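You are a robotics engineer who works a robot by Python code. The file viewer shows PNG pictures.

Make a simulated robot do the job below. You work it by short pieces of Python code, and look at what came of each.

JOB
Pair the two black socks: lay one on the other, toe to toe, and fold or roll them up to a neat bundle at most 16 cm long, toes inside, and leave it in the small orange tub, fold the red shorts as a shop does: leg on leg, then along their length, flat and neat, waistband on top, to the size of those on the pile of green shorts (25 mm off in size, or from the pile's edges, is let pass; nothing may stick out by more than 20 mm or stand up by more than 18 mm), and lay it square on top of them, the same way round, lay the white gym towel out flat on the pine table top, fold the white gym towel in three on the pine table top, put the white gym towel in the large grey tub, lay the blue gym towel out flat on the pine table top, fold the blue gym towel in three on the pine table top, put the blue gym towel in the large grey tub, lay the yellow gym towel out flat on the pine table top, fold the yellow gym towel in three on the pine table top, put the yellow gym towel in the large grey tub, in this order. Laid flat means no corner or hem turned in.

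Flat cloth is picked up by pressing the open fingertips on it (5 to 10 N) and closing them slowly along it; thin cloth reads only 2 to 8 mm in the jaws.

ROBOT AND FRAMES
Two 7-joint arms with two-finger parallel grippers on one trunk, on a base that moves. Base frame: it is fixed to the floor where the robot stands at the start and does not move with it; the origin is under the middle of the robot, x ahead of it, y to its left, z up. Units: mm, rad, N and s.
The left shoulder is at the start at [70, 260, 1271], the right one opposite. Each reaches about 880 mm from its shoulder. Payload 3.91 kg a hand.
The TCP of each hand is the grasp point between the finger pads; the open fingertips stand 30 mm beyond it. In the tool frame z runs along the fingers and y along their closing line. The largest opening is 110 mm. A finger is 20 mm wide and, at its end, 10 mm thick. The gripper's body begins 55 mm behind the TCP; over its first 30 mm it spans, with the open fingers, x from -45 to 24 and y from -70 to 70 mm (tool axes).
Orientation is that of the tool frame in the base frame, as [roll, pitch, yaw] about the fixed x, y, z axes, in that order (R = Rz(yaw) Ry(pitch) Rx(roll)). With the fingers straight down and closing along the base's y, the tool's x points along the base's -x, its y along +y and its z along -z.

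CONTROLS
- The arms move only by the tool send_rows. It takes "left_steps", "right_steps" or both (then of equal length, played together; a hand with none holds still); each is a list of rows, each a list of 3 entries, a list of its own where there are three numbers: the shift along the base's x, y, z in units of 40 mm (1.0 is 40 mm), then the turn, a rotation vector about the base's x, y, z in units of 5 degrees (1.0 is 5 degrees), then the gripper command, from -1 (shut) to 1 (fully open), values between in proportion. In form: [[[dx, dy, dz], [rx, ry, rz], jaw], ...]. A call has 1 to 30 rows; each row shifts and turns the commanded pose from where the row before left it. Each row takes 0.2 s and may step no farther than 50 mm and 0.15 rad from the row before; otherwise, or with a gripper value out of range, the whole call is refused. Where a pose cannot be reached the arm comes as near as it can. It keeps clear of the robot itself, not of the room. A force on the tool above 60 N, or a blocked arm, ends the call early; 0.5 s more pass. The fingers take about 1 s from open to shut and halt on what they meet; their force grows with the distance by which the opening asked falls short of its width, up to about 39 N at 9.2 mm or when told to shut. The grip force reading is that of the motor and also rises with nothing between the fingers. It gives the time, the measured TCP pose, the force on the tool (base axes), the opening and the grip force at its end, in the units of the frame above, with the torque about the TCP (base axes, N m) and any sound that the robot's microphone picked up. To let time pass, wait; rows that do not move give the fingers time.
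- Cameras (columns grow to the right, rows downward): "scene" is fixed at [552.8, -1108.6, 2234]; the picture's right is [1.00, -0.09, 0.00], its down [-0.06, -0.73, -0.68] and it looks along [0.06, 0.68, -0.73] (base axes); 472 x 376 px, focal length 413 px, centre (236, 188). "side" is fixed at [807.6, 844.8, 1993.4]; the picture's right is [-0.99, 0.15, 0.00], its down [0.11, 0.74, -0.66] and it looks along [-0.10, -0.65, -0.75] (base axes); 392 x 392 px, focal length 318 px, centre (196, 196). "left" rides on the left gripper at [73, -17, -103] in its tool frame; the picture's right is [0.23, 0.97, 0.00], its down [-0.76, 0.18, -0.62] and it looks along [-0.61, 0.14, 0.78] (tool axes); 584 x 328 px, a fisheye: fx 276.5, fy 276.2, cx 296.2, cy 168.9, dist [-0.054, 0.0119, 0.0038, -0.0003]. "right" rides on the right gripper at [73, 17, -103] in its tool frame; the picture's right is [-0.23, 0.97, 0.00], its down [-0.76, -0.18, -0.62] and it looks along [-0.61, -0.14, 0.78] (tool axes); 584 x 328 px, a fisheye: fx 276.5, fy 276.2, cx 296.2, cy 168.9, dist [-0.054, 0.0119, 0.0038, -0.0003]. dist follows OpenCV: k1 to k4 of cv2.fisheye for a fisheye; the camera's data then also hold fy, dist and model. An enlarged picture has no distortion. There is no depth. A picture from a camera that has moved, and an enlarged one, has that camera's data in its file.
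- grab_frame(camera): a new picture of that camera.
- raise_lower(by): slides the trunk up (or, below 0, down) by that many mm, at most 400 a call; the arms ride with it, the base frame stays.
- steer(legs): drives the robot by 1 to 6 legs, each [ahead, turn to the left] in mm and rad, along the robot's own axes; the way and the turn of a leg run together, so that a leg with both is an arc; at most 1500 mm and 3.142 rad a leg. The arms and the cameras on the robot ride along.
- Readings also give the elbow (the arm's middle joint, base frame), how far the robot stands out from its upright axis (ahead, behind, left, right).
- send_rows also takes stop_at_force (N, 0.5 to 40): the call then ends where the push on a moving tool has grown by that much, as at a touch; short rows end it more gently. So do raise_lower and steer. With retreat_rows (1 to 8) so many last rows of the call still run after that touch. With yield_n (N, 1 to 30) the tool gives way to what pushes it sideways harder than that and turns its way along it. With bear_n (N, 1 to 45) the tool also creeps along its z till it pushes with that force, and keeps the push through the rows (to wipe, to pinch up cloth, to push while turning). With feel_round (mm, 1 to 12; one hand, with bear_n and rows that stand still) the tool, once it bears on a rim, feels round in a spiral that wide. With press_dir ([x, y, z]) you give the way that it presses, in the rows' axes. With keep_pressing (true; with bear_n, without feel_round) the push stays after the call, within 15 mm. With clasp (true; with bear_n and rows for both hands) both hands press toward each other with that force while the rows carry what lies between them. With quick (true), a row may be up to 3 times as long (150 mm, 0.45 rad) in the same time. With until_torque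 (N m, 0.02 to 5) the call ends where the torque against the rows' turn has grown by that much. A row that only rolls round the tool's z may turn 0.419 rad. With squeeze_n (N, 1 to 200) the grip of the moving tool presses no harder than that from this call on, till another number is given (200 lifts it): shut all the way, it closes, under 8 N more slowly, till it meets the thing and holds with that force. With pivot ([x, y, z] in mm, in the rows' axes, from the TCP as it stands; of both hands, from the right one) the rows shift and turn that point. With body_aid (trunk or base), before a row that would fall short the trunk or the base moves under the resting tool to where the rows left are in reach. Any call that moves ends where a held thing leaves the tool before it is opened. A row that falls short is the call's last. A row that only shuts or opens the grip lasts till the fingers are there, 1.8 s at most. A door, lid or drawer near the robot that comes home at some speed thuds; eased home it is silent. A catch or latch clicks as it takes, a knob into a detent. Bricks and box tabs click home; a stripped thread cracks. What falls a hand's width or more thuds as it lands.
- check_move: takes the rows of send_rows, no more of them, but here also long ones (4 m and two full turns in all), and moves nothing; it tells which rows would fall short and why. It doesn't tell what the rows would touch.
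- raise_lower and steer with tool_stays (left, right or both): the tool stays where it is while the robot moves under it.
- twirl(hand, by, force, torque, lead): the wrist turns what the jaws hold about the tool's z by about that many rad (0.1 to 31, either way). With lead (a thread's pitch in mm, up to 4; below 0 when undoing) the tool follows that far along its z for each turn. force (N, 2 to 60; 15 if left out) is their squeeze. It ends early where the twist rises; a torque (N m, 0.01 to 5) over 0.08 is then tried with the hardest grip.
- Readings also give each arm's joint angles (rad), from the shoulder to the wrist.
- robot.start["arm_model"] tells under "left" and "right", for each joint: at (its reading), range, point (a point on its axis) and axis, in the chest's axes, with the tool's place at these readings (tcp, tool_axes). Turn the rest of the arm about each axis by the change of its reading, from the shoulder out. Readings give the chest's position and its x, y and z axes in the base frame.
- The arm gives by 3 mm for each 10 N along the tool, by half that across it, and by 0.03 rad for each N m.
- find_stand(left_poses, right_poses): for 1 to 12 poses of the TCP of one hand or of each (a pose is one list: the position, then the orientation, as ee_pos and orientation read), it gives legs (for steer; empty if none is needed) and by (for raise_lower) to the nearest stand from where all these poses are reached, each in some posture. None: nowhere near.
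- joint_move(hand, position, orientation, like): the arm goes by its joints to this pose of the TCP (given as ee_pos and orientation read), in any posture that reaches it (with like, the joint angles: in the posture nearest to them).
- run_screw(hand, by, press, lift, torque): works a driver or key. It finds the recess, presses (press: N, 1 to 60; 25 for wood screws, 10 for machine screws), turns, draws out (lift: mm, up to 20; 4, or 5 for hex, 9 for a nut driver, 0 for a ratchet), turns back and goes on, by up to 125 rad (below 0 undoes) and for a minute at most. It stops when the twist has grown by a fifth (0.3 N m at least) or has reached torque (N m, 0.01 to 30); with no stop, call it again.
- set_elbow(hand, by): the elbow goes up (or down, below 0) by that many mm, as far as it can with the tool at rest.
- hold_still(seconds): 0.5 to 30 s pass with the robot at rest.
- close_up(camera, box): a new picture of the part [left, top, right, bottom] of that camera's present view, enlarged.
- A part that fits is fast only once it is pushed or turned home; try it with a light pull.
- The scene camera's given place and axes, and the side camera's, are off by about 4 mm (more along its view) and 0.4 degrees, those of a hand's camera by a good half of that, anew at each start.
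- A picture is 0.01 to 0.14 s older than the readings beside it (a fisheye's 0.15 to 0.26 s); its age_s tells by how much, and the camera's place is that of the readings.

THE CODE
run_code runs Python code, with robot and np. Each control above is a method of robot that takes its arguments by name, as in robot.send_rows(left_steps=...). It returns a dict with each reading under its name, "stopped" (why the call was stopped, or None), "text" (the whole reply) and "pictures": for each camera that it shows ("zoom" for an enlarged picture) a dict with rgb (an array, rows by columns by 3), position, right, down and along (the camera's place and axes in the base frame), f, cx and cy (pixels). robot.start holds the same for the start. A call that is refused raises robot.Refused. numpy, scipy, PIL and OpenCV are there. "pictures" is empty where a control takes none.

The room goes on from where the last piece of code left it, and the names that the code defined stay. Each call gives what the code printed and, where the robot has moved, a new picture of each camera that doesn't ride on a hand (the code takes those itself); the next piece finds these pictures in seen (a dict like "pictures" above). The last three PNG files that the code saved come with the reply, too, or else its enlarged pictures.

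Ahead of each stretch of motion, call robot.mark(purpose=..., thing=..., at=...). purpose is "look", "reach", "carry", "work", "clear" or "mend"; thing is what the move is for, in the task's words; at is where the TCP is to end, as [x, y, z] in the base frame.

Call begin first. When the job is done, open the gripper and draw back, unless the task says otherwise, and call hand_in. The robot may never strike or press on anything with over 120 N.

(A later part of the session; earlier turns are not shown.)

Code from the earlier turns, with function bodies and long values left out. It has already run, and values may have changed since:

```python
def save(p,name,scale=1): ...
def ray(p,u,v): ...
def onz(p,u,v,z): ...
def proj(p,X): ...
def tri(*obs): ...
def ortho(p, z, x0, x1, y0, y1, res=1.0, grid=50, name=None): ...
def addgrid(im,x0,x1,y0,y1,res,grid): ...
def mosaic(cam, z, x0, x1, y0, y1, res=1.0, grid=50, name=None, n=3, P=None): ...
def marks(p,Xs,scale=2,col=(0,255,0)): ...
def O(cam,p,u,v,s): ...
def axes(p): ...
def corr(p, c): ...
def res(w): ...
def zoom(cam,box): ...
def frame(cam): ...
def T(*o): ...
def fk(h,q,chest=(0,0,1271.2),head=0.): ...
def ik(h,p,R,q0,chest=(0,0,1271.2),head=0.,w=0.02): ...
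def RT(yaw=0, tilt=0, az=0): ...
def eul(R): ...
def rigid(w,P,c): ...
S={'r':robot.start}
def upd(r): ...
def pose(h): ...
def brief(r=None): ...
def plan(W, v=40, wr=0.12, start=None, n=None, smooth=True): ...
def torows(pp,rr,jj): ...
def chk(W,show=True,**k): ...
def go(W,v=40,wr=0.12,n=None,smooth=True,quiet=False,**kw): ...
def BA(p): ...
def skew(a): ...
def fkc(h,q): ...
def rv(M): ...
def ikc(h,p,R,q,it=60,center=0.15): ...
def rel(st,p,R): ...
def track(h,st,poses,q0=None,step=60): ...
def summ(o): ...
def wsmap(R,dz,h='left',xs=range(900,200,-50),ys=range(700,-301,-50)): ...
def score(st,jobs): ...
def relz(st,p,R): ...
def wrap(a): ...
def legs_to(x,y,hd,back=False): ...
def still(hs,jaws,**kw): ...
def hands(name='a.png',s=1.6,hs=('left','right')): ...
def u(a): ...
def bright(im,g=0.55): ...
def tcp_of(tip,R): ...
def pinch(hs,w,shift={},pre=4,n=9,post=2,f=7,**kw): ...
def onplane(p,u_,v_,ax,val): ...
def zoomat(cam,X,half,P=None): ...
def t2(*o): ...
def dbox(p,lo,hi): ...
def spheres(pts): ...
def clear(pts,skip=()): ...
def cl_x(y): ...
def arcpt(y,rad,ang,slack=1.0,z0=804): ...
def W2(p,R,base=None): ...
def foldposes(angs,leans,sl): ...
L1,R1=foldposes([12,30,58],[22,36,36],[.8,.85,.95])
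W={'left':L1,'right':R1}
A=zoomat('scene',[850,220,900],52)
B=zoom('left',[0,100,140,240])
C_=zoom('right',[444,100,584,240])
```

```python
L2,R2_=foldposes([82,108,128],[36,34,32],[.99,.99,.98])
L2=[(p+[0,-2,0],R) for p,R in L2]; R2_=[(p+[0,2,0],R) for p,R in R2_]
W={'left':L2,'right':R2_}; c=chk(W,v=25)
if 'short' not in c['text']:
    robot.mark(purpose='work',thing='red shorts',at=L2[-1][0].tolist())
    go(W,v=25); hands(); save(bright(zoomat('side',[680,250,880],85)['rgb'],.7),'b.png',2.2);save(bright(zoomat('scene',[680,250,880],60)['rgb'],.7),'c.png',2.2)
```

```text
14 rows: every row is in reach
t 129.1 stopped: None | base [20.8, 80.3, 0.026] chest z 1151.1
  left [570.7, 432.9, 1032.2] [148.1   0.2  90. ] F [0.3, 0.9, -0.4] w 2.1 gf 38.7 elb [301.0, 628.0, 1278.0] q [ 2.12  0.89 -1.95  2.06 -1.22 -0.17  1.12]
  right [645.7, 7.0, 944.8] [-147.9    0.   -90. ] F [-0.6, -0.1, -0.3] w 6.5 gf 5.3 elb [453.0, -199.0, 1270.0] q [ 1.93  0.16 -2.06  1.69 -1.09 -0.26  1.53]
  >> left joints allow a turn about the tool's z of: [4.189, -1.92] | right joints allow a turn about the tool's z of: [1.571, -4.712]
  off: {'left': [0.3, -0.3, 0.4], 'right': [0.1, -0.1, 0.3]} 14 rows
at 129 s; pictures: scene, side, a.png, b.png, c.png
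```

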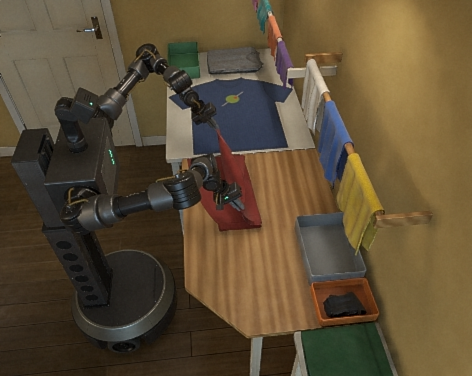

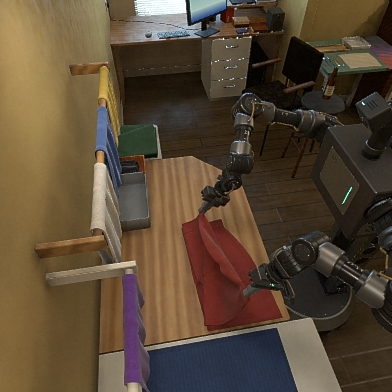

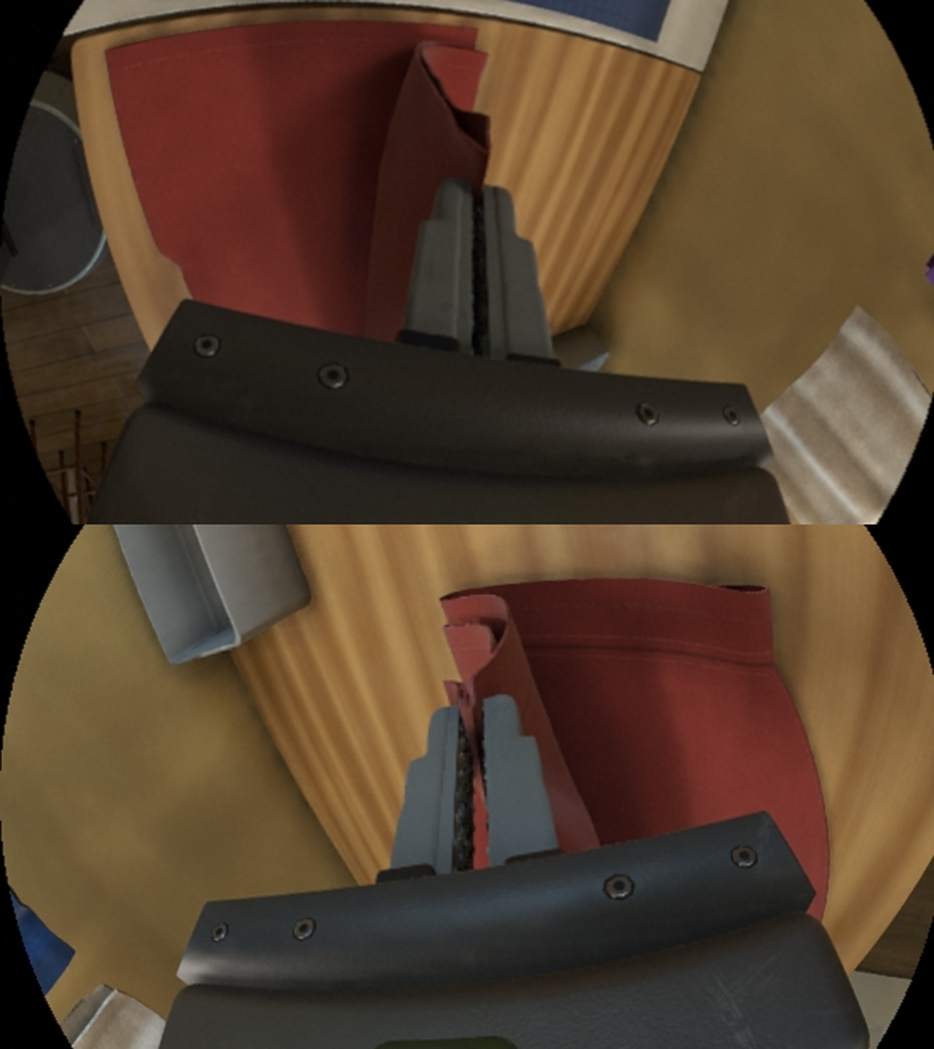

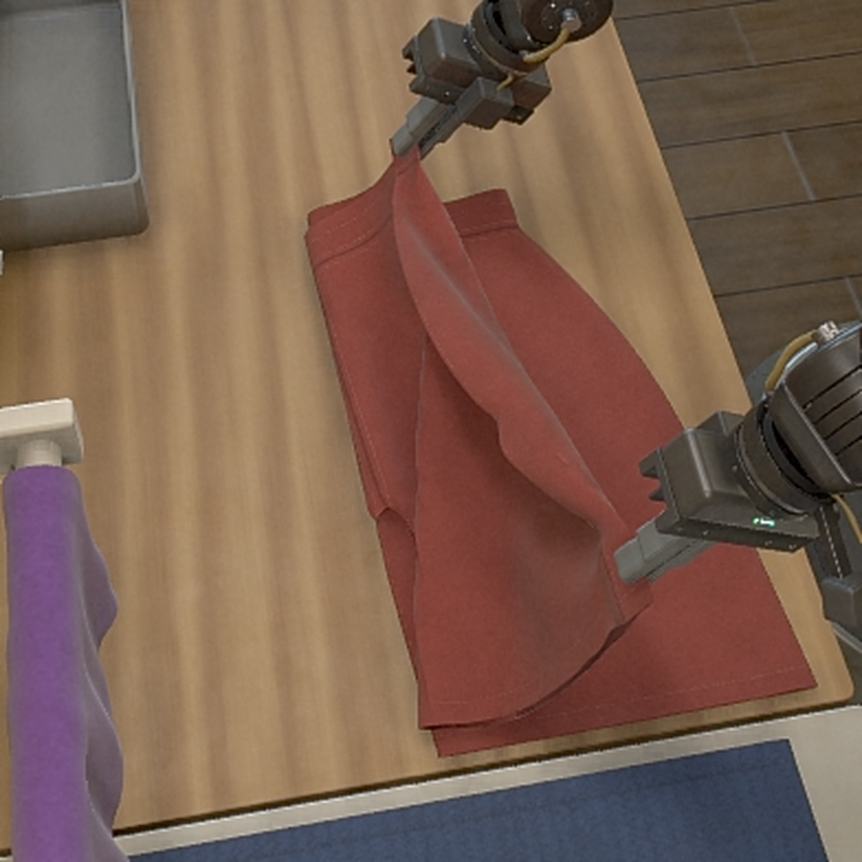

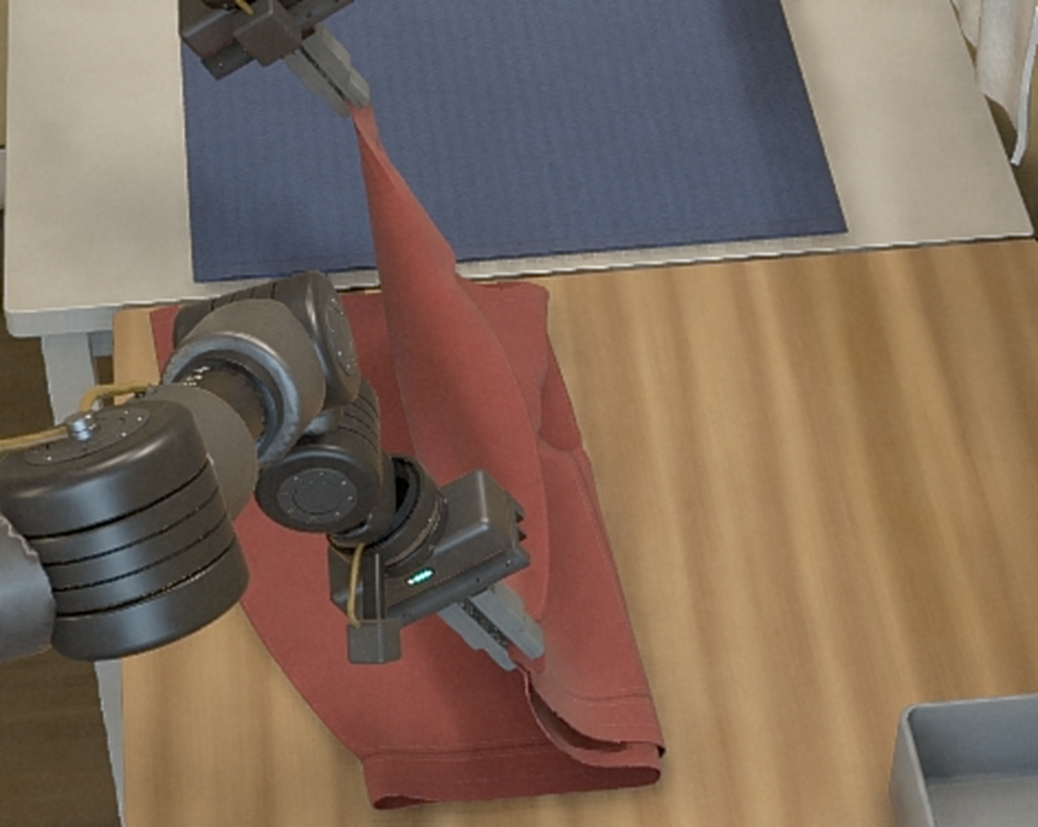

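```python
Z=zoomat('side',[680,250,880],85); P1=frame('left')
print('upper inner corner',t2((Z,419,727,2.2),(P1,487,52,1.6)))
print('lower inner corner',t2((Z,438,757,2.2),(P1,476,28,1.6)))
print('lower outer corner',t2((Z,816,686,2.2),(P1,107,50,1.6)))
Z2=zoomat('scene',[680,250,880],60)
print('notch of upper',t2((Z,499,420,2.2),(Z2,457,273,2.2)))
print('crotch',t2((Z,376,518,2.2),(Z2,586,450,2.2)), 'waist fold',t2((Z,308,213,2.2),(Z2,661,772,2.2)),'lower waist corner',t2((Z,505,190,2.2),(Z2,373,803,2.2)))
Z3=zoomat('side',[600,440,980],30); save(bright(Z3['rgb'],.7),'a.png',2)
```

```text
upper inner corner (array([720., 444., 807.]), array([0.8, 0.8]))
lower inner corner (array([709., 463., 798.]), array([0.2, 0.2]))
lower outer corner (array([426., 454., 799.]), array([0.4, 0.4]))
notch of upper (array([642., 296., 969.]), array([0.6, 0.6]))
crotch (array([729., 281., 810.]), array([1.2, 1.2])) waist fold (array([746., -13., 818.]), array([0.4, 0.4])) lower waist corner (array([564., -17., 812.]), array([0.5, 0.5]))
at 129 s; pictures: a.png
```

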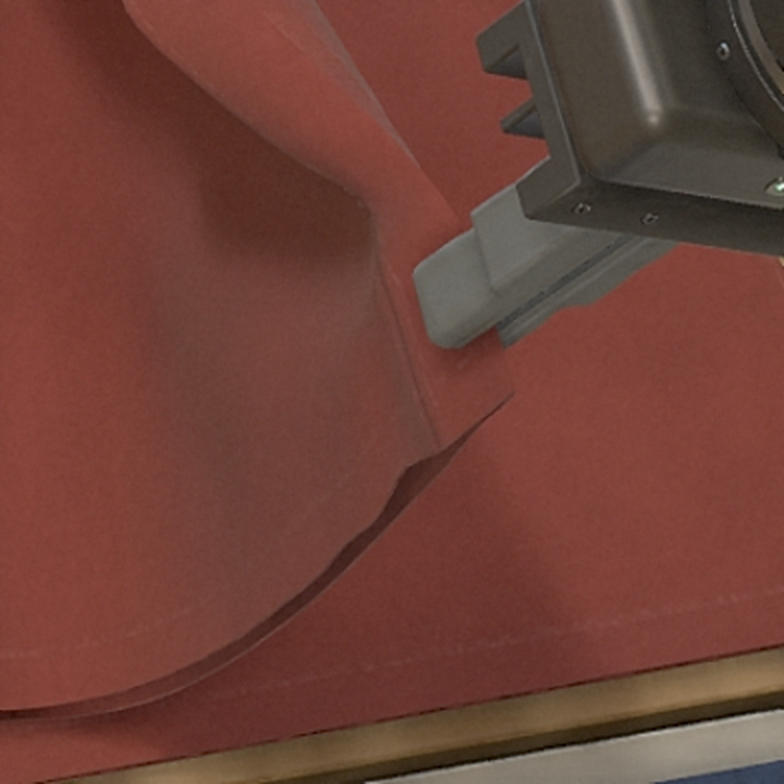

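```python
RL=RT(-90,30,0); RR=RT(90,32,0)
W={'left':[(tcp_of([524,436,935],RL),RL),(tcp_of([488,437,865],RL),RL),(tcp_of([478,437,818],RL),RL)],
   'right':[(tcp_of([626,6,880],RR),RR),(tcp_of([606,5,845],RR),RR),(tcp_of([600,5,824],RR),RR)]}
c=chk(W,v=22)
if 'short' not in c['text']:
    robot.mark(purpose='work',thing='red shorts',at=W['left'][-1][0].tolist())
    go(W,v=[24,20,14]); hands(); save(bright(zoomat('side',[600,250,820],75)['rgb'],.7),'b.png',2.4);save(bright(zoomat('scene',[600,250,820],55)['rgb'],.7),'c.png',2.2)
```

```text
12 rows: every row is in reach
t 132.3 stopped: None | base [20.8, 80.3, 0.026] chest z 1150.0
  left [462.8, 437.6, 843.6] [150.   -0.3  90.1] F [0.4, 0.4, 0.1] w 2.1 gf 38.5 elb [296.0, 659.0, 1168.0] q [ 1.72  1.01 -2.1   2.34 -1.01 -0.71  1.14]
  right [584.0, 5.4, 849.4] [-147.9    0.   -89.9] F [-0.7, 0.4, 0.2] w 6.5 gf 5.2 elb [468.0, -188.0, 1210.0] q [ 1.77  0.13 -2.13  1.86 -1.09 -0.5   1.72]
  >> left joints allow a turn about the tool's z of: [4.014, -1.745] | right joints allow a turn about the tool's z of: [1.396, -4.887]
  off: {'left': [-0.2, 0.6, -0.4], 'right': [-0.1, 0.4, -0.0]} 12 rows
at 132 s; pictures: scene, side, a.png, b.png, c.png
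```

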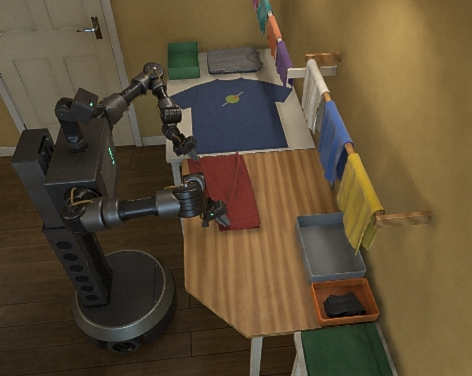

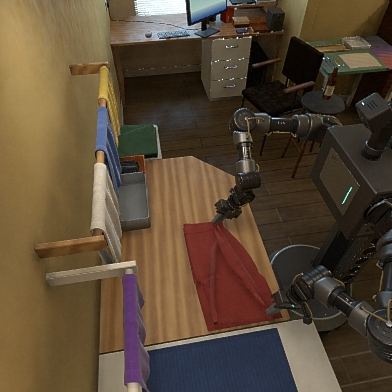

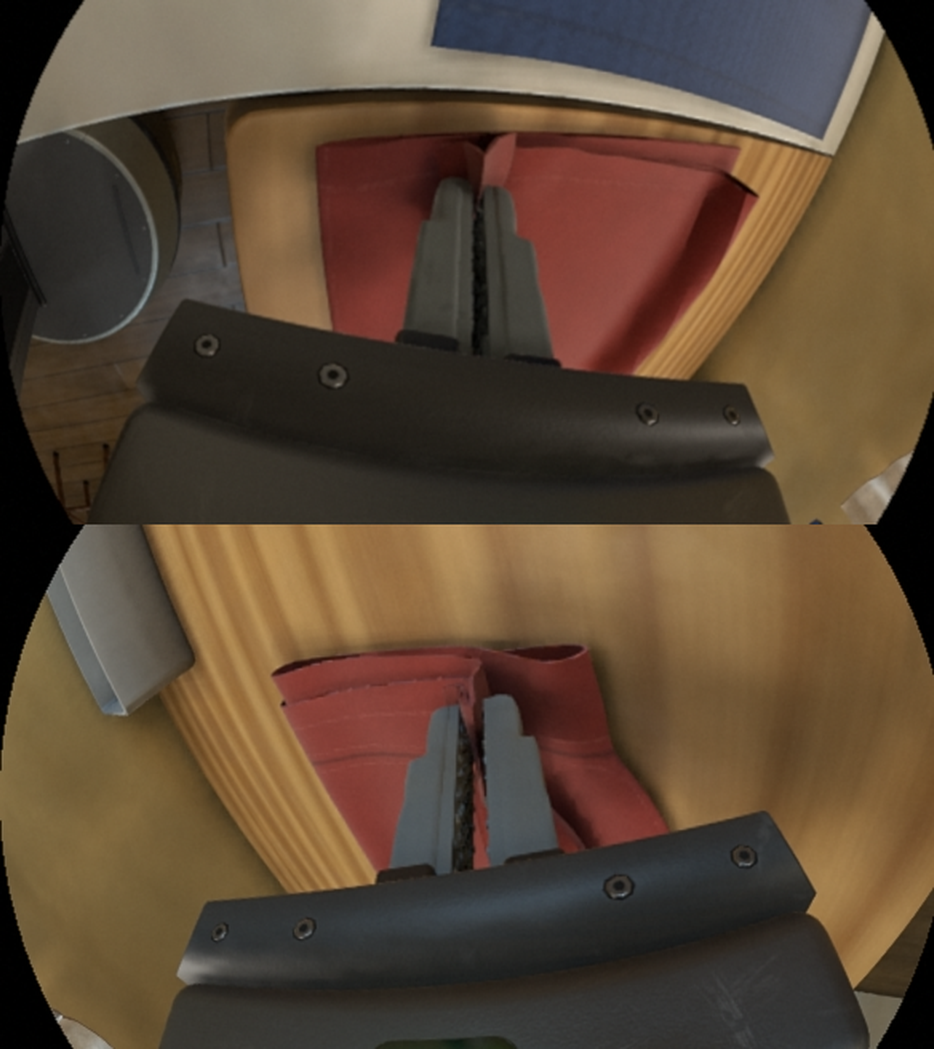

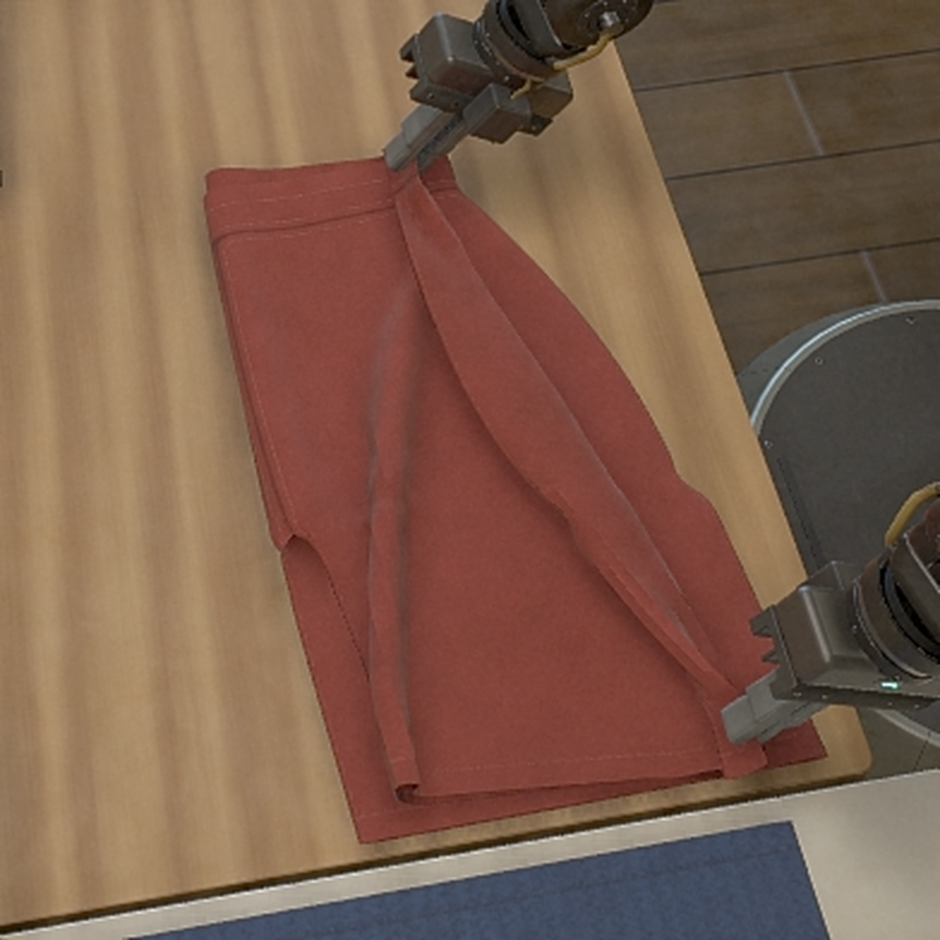

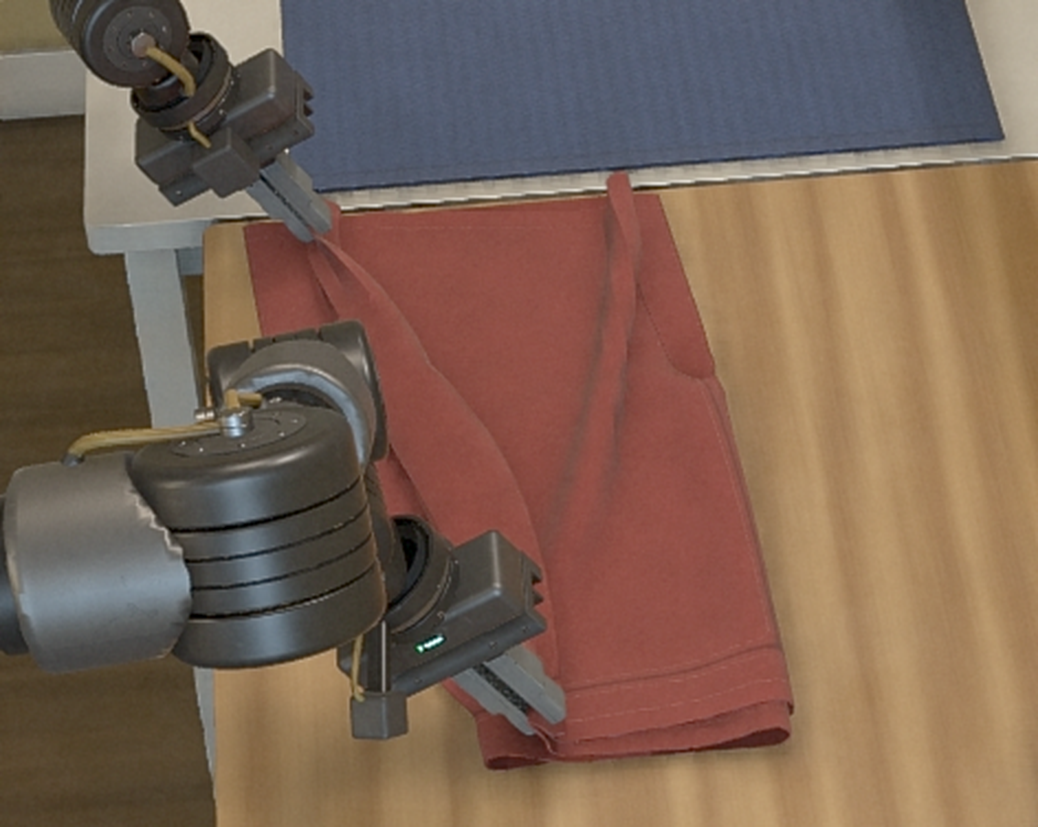

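```python
RL=RT(-90,27,0)
W={'left':[(tcp_of([462,441,824],RL),RL),(tcp_of([443,442,820],RL),RL)],'right':[(tcp_of([597,6,824],RR),RR),(tcp_of([594,6,823],RR),RR)]}
c=chk(W,v=10)
if 'short' not in c['text']:
    robot.mark(purpose='work',thing='red shorts',at=W['left'][-1][0].tolist())
    go(W,v=10); hands(); save(bright(zoomat('side',[600,250,820],75)['rgb'],.7),'b.png',2.4);save(bright(zoomat('scene',[600,250,820],55)['rgb'],.7),'c.png',2.2)
```

```text
4 rows: every row is in reach
t 133.4 stopped: None | base [20.8, 80.3, 0.026] chest z 1150.0
  left [430.0, 441.3, 847.9] [152.6   0.3  89.9] F [1.7, -2.1, -0.1] w 2.1 gf 38.9 elb [283.0, 667.0, 1171.0] q [ 1.75  1.05 -2.12  2.43 -1.07 -0.69  1.21]
  right [577.5, 6.4, 848.8] [-1.48e+02  1.00e-01 -8.98e+01] F [-1.2, 2.1, 0.0] w 6.5 gf 6.3 elb [468.0, -187.0, 1210.0] q [ 1.77  0.13 -2.13  1.88 -1.1  -0.51  1.75]
  >> left joints allow a turn about the tool's z of: [4.189, -1.745] | right joints allow a turn about the tool's z of: [1.396, -4.887]
  off: {'left': [0.6, -0.7, 1.2], 'right': [-0.6, 0.4, 0.4]} 4 rows
at 133 s; pictures: scene, side, a.png, b.png, c.png
```

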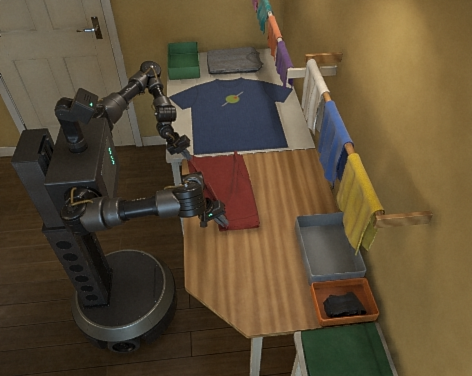

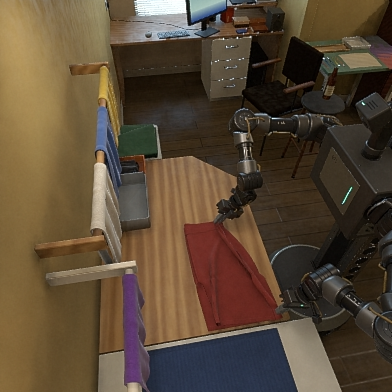

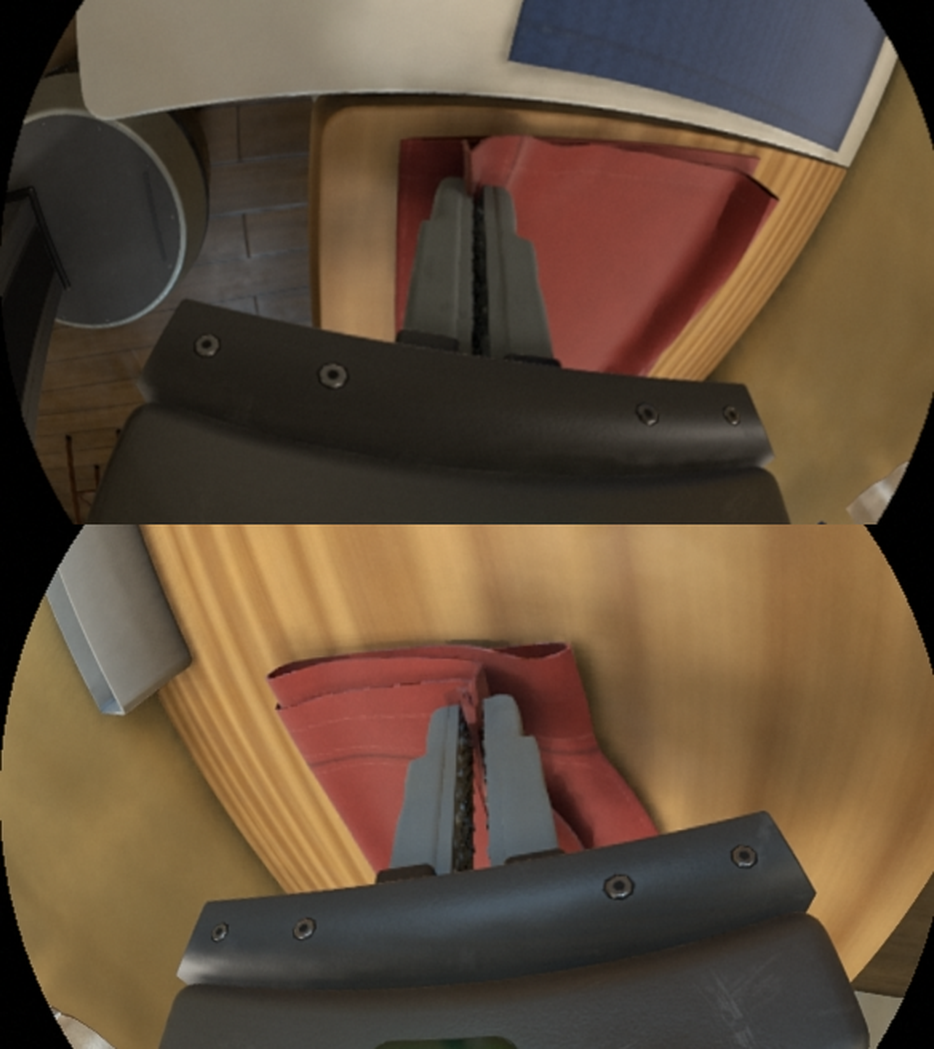

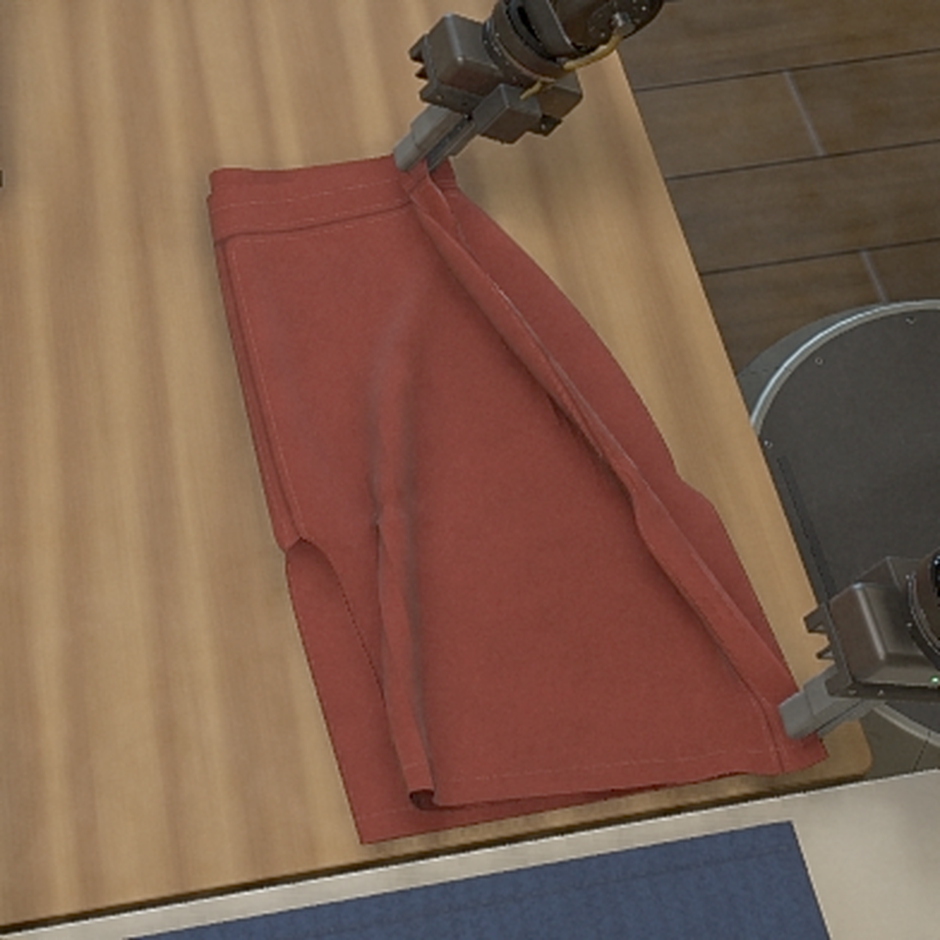

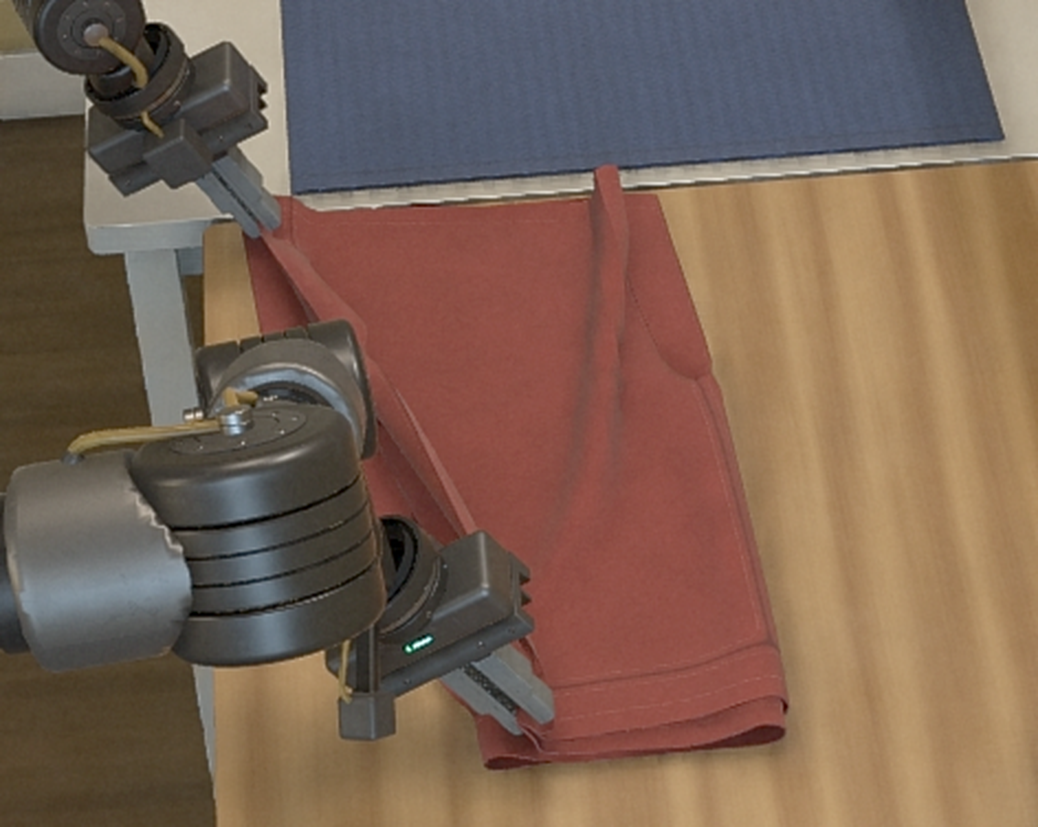

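```python
pr,Rr=pose('right'); tip=pr+30*Rr[:,2]; print(tip)
pl,Rl=pose('left')
Ra=RT(90,28,0); Rb=RT(90,15,0)
W={'right':[(pr+[0,4,-3],Rr,0),(pr+[-5,4,-3],Rr,20),(tcp_of([560,8,818],Ra),Ra,20),(tcp_of([535,10,822],Ra),Ra,20),(tcp_of([525,30,880],Rb),Rb,20)]}
c=chk(W,n=[1,3,3,2,3])
if 'short' not in c['text']:
    robot.mark(purpose='clear',thing='red shorts',at=W['right'][-1][0].tolist())
    go(W,n=[1,3,3,2,3]); hands(); save(bright(zoomat('side',[600,250,820],75)['rgb'],.7),'b.png',2.4);save(bright(zoomat('scene',[600,250,820],55)['rgb'],.7),'c.png',2.2)
```

```text
[593.39949099   6.5112404  823.35999584]
12 rows: every row is in reach
t 136.3 stopped: None | base [20.8, 80.3, 0.026] chest z 1150.3
  left [429.4, 441.5, 847.2] [1.527e+02 1.000e-01 9.000e+01] F [0.6, 0.6, 0.0] w 2.1 gf 39.0 elb [284.0, 667.0, 1171.0] q [ 1.74  1.05 -2.12  2.43 -1.07 -0.69  1.22]
  right [518.2, 29.5, 908.8] [-165.4   -0.4  -90.2] F [-0.2, -0.4, 0.0] w 20.3 gf 0.1 elb [456.0, -182.0, 1261.0] q [ 1.9   0.12 -1.97  1.93 -1.19 -0.06  1.8 ]
  >> right joints allow a turn about the tool's z of: [1.222, -4.887]
  off: {'right': [1.0, -0.5, -0.2]} 12 rows
at 136 s; pictures: scene, side, a.png, b.png, c.png
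```

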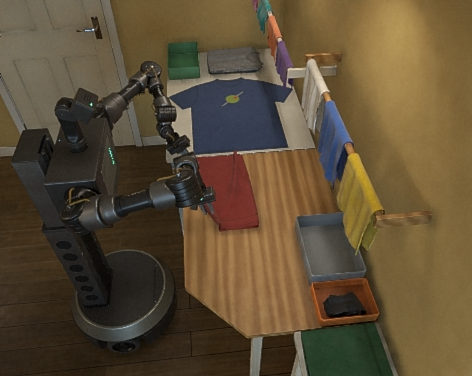

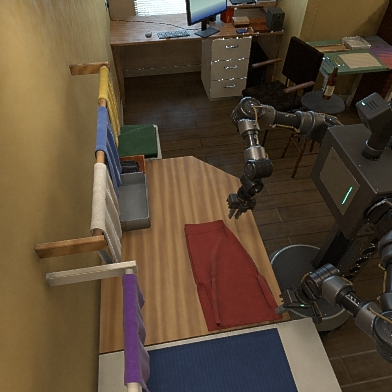

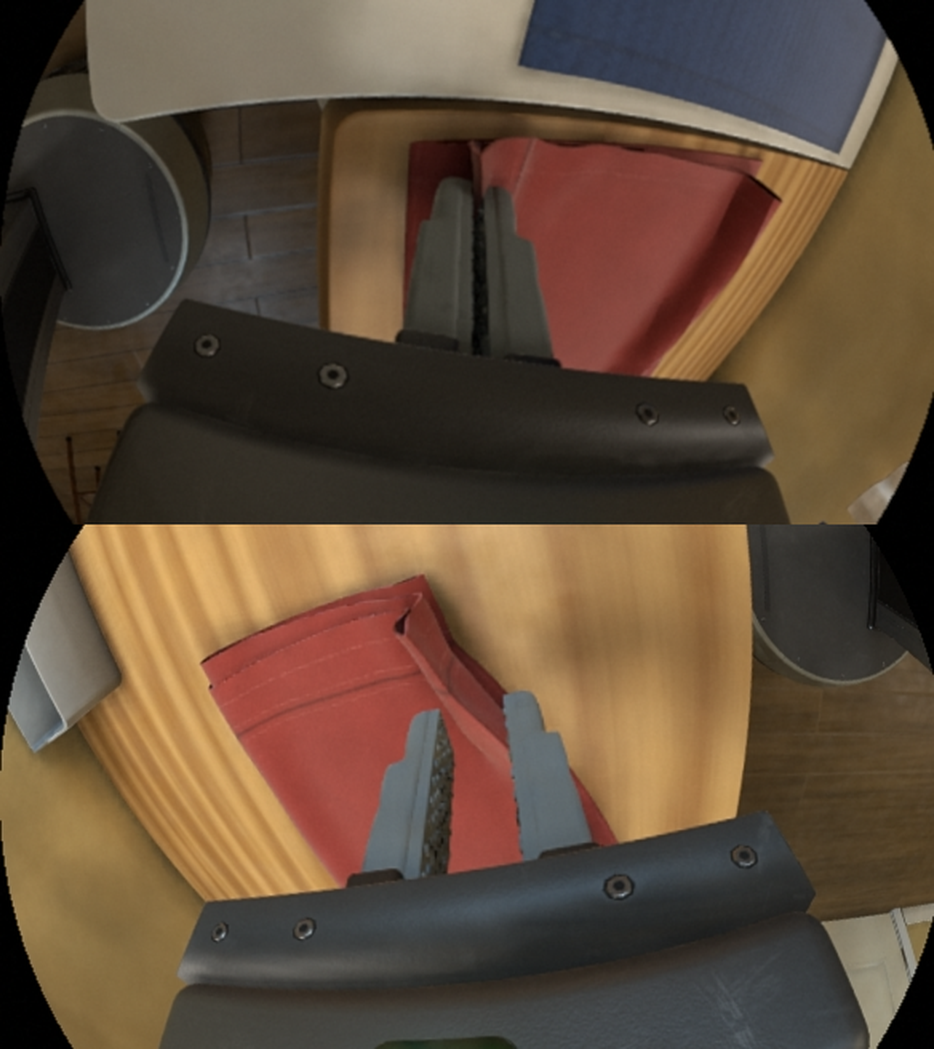

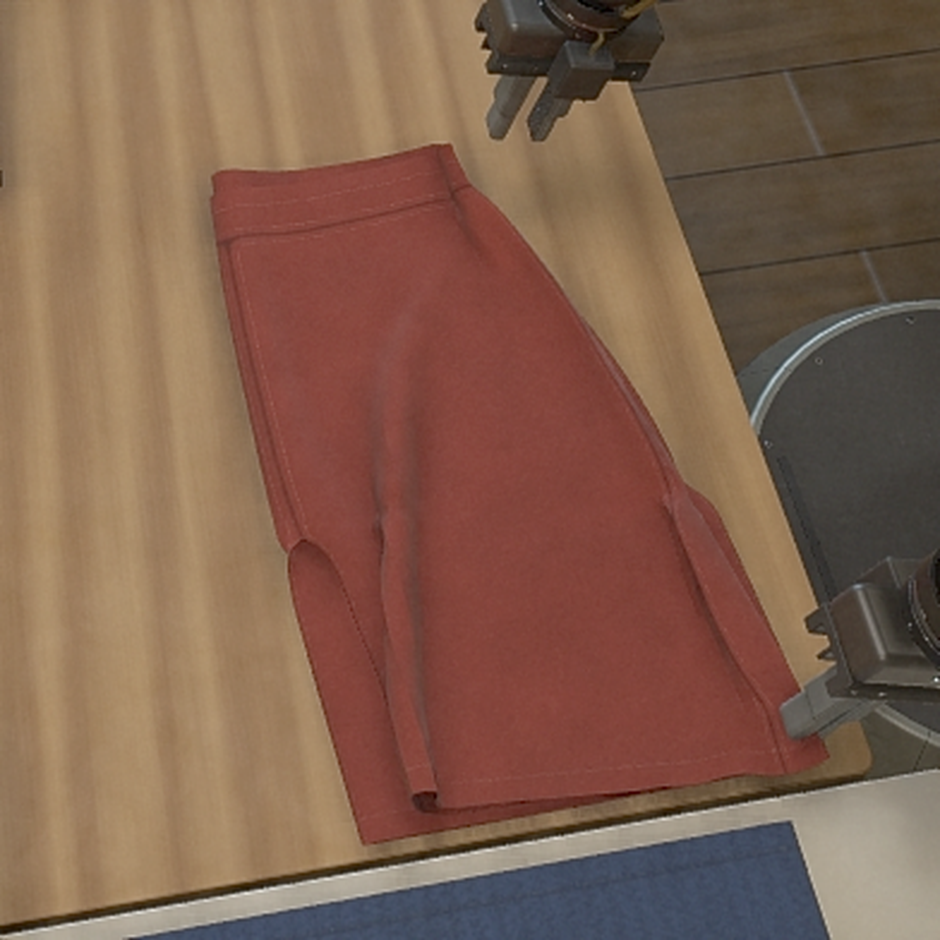

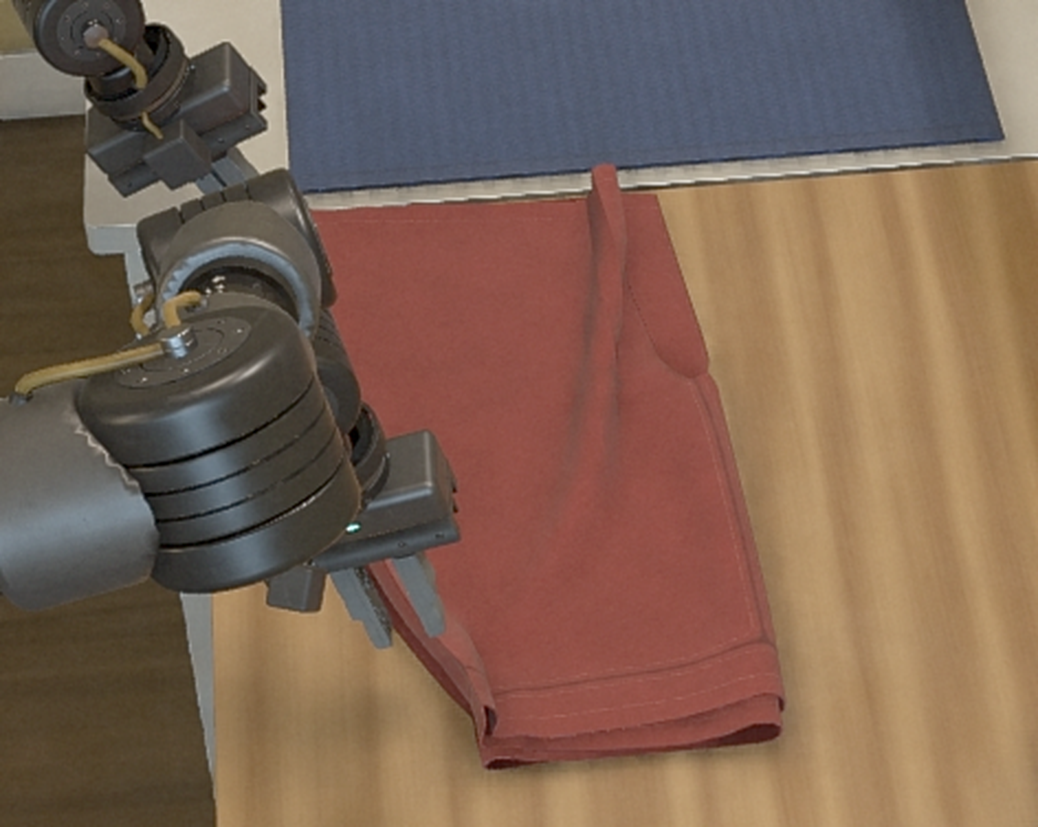

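```python
Zr=zoom('right',[170,10,370,210]); save(bright(Zr['rgb'],.7),'a.png',1.7)
Zs=zoomat('scene',[570,40,820],24); save(bright(Zs['rgb'],.7),'b.png',2.2)
Zl=zoom('left',[240,40,520,240]); save(bright(Zl['rgb'],.7),'c.png',1.9)
```

```text
at 136 s; pictures: a.png, b.png, c.png
```

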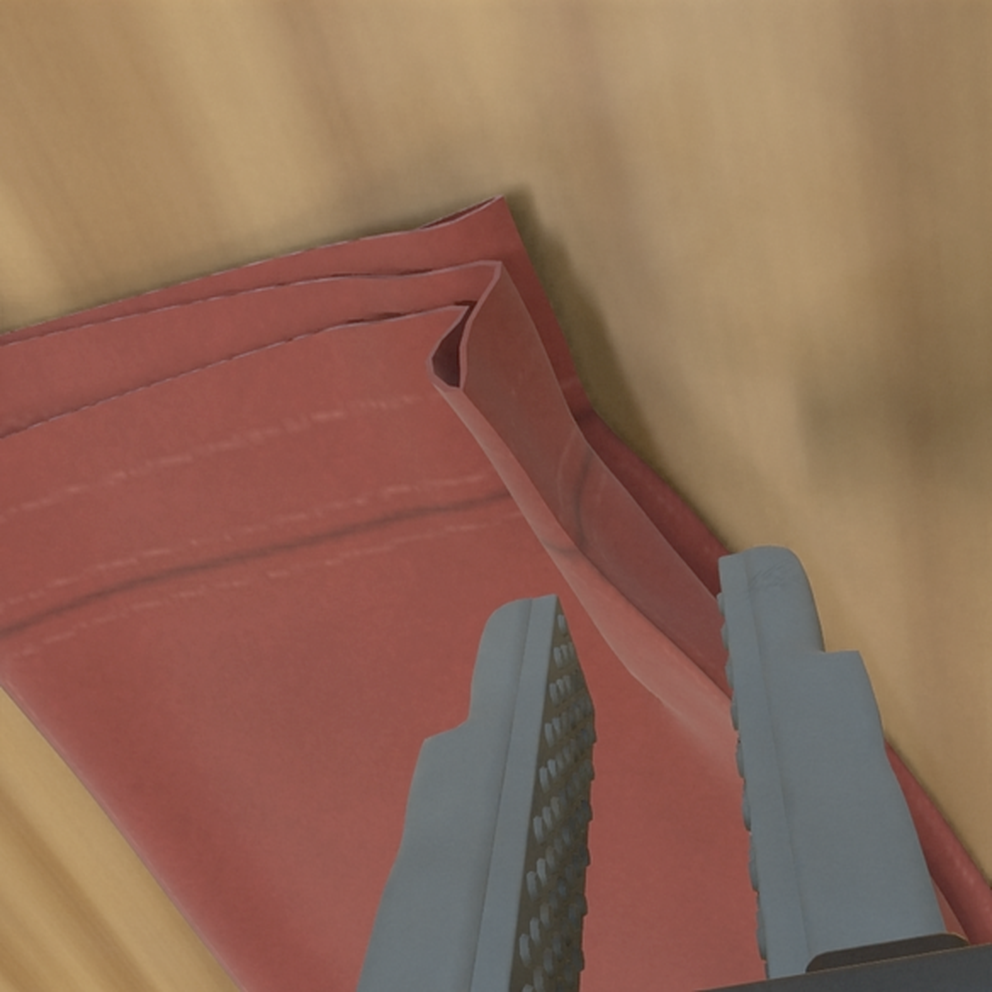

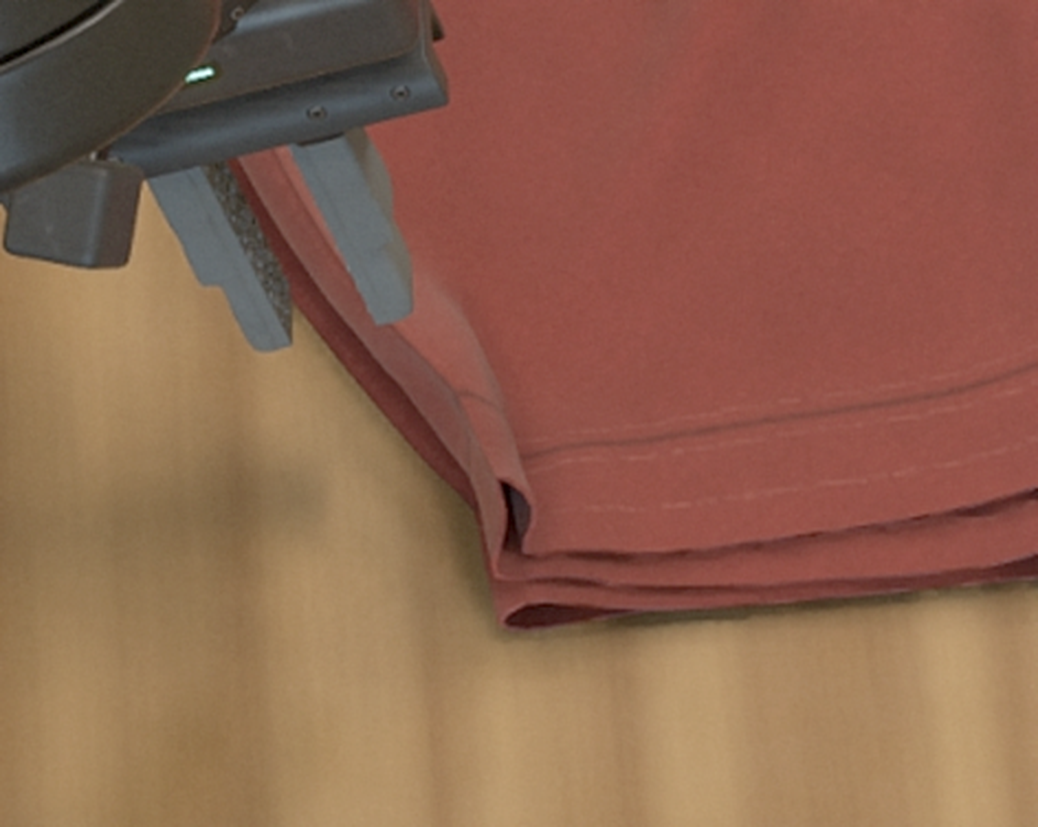

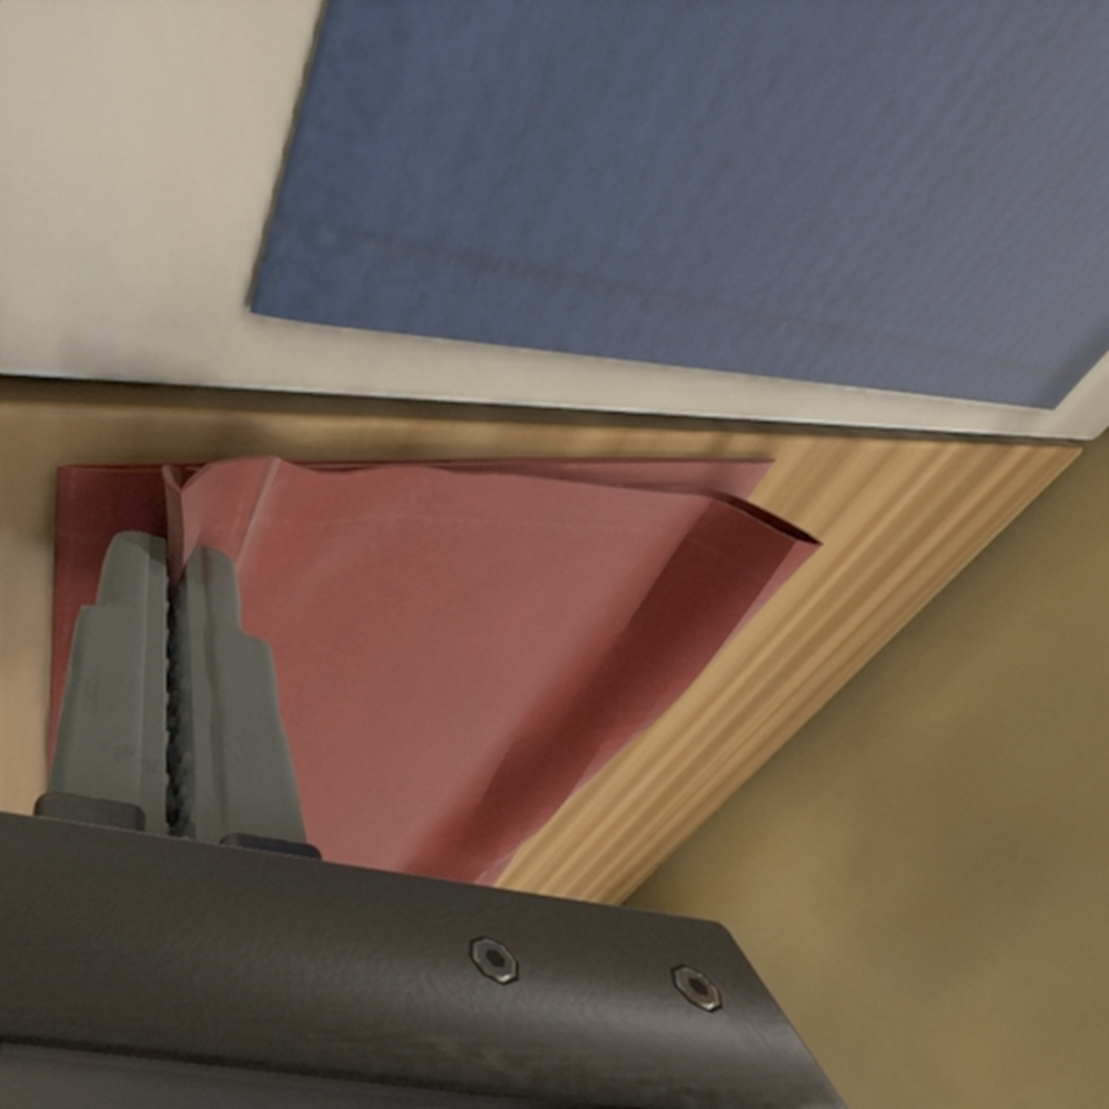

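```python
print('fin top',t2((Zr,450,386,1.7),(Zs,505,484,2.2)))
print('top layer base',t2((Zr,466,308,1.7),(Zs,524,553,2.2)))
print('2nd layer bend',t2((Zr,498,264,1.7),(Zs,500,577,2.2)))
print('bottom corner',t2((Zr,500,198,1.7),(Zs,500,622,2.2)))
Zd=zoomat('side',[600,250,820],75); Zc=zoomat('scene',[600,250,820],55)
print('ridge top at hem',t2((Zd,422,793,2.4),(Zc,604,167,2.2)),t2((Zd,422,793,2.4),(Zl,810,540,1.9)))
im=mosaic('side',810,400,800,-50,500,res=0.5,grid=0,n=2); save(addgrid(bright(im,.7),400,800,-50,500,.5,25),'a.png')
```

```text
fin top (array([566.,   5., 836.]), array([1., 1.]))
top layer base (array([569.,  -1., 815.]), array([0.6, 0.6]))
2nd layer bend (array([563.,  -6., 812.]), array([0.2, 0.2]))
bottom corner (array([562., -14., 805.]), array([0.2, 0.2]))
ridge top at hem (array([671., 454., 840.]), array([0.9, 0.9])) (array([672., 454., 839.]), array([0., 0.]))
at 136 s; pictures: a.png
```

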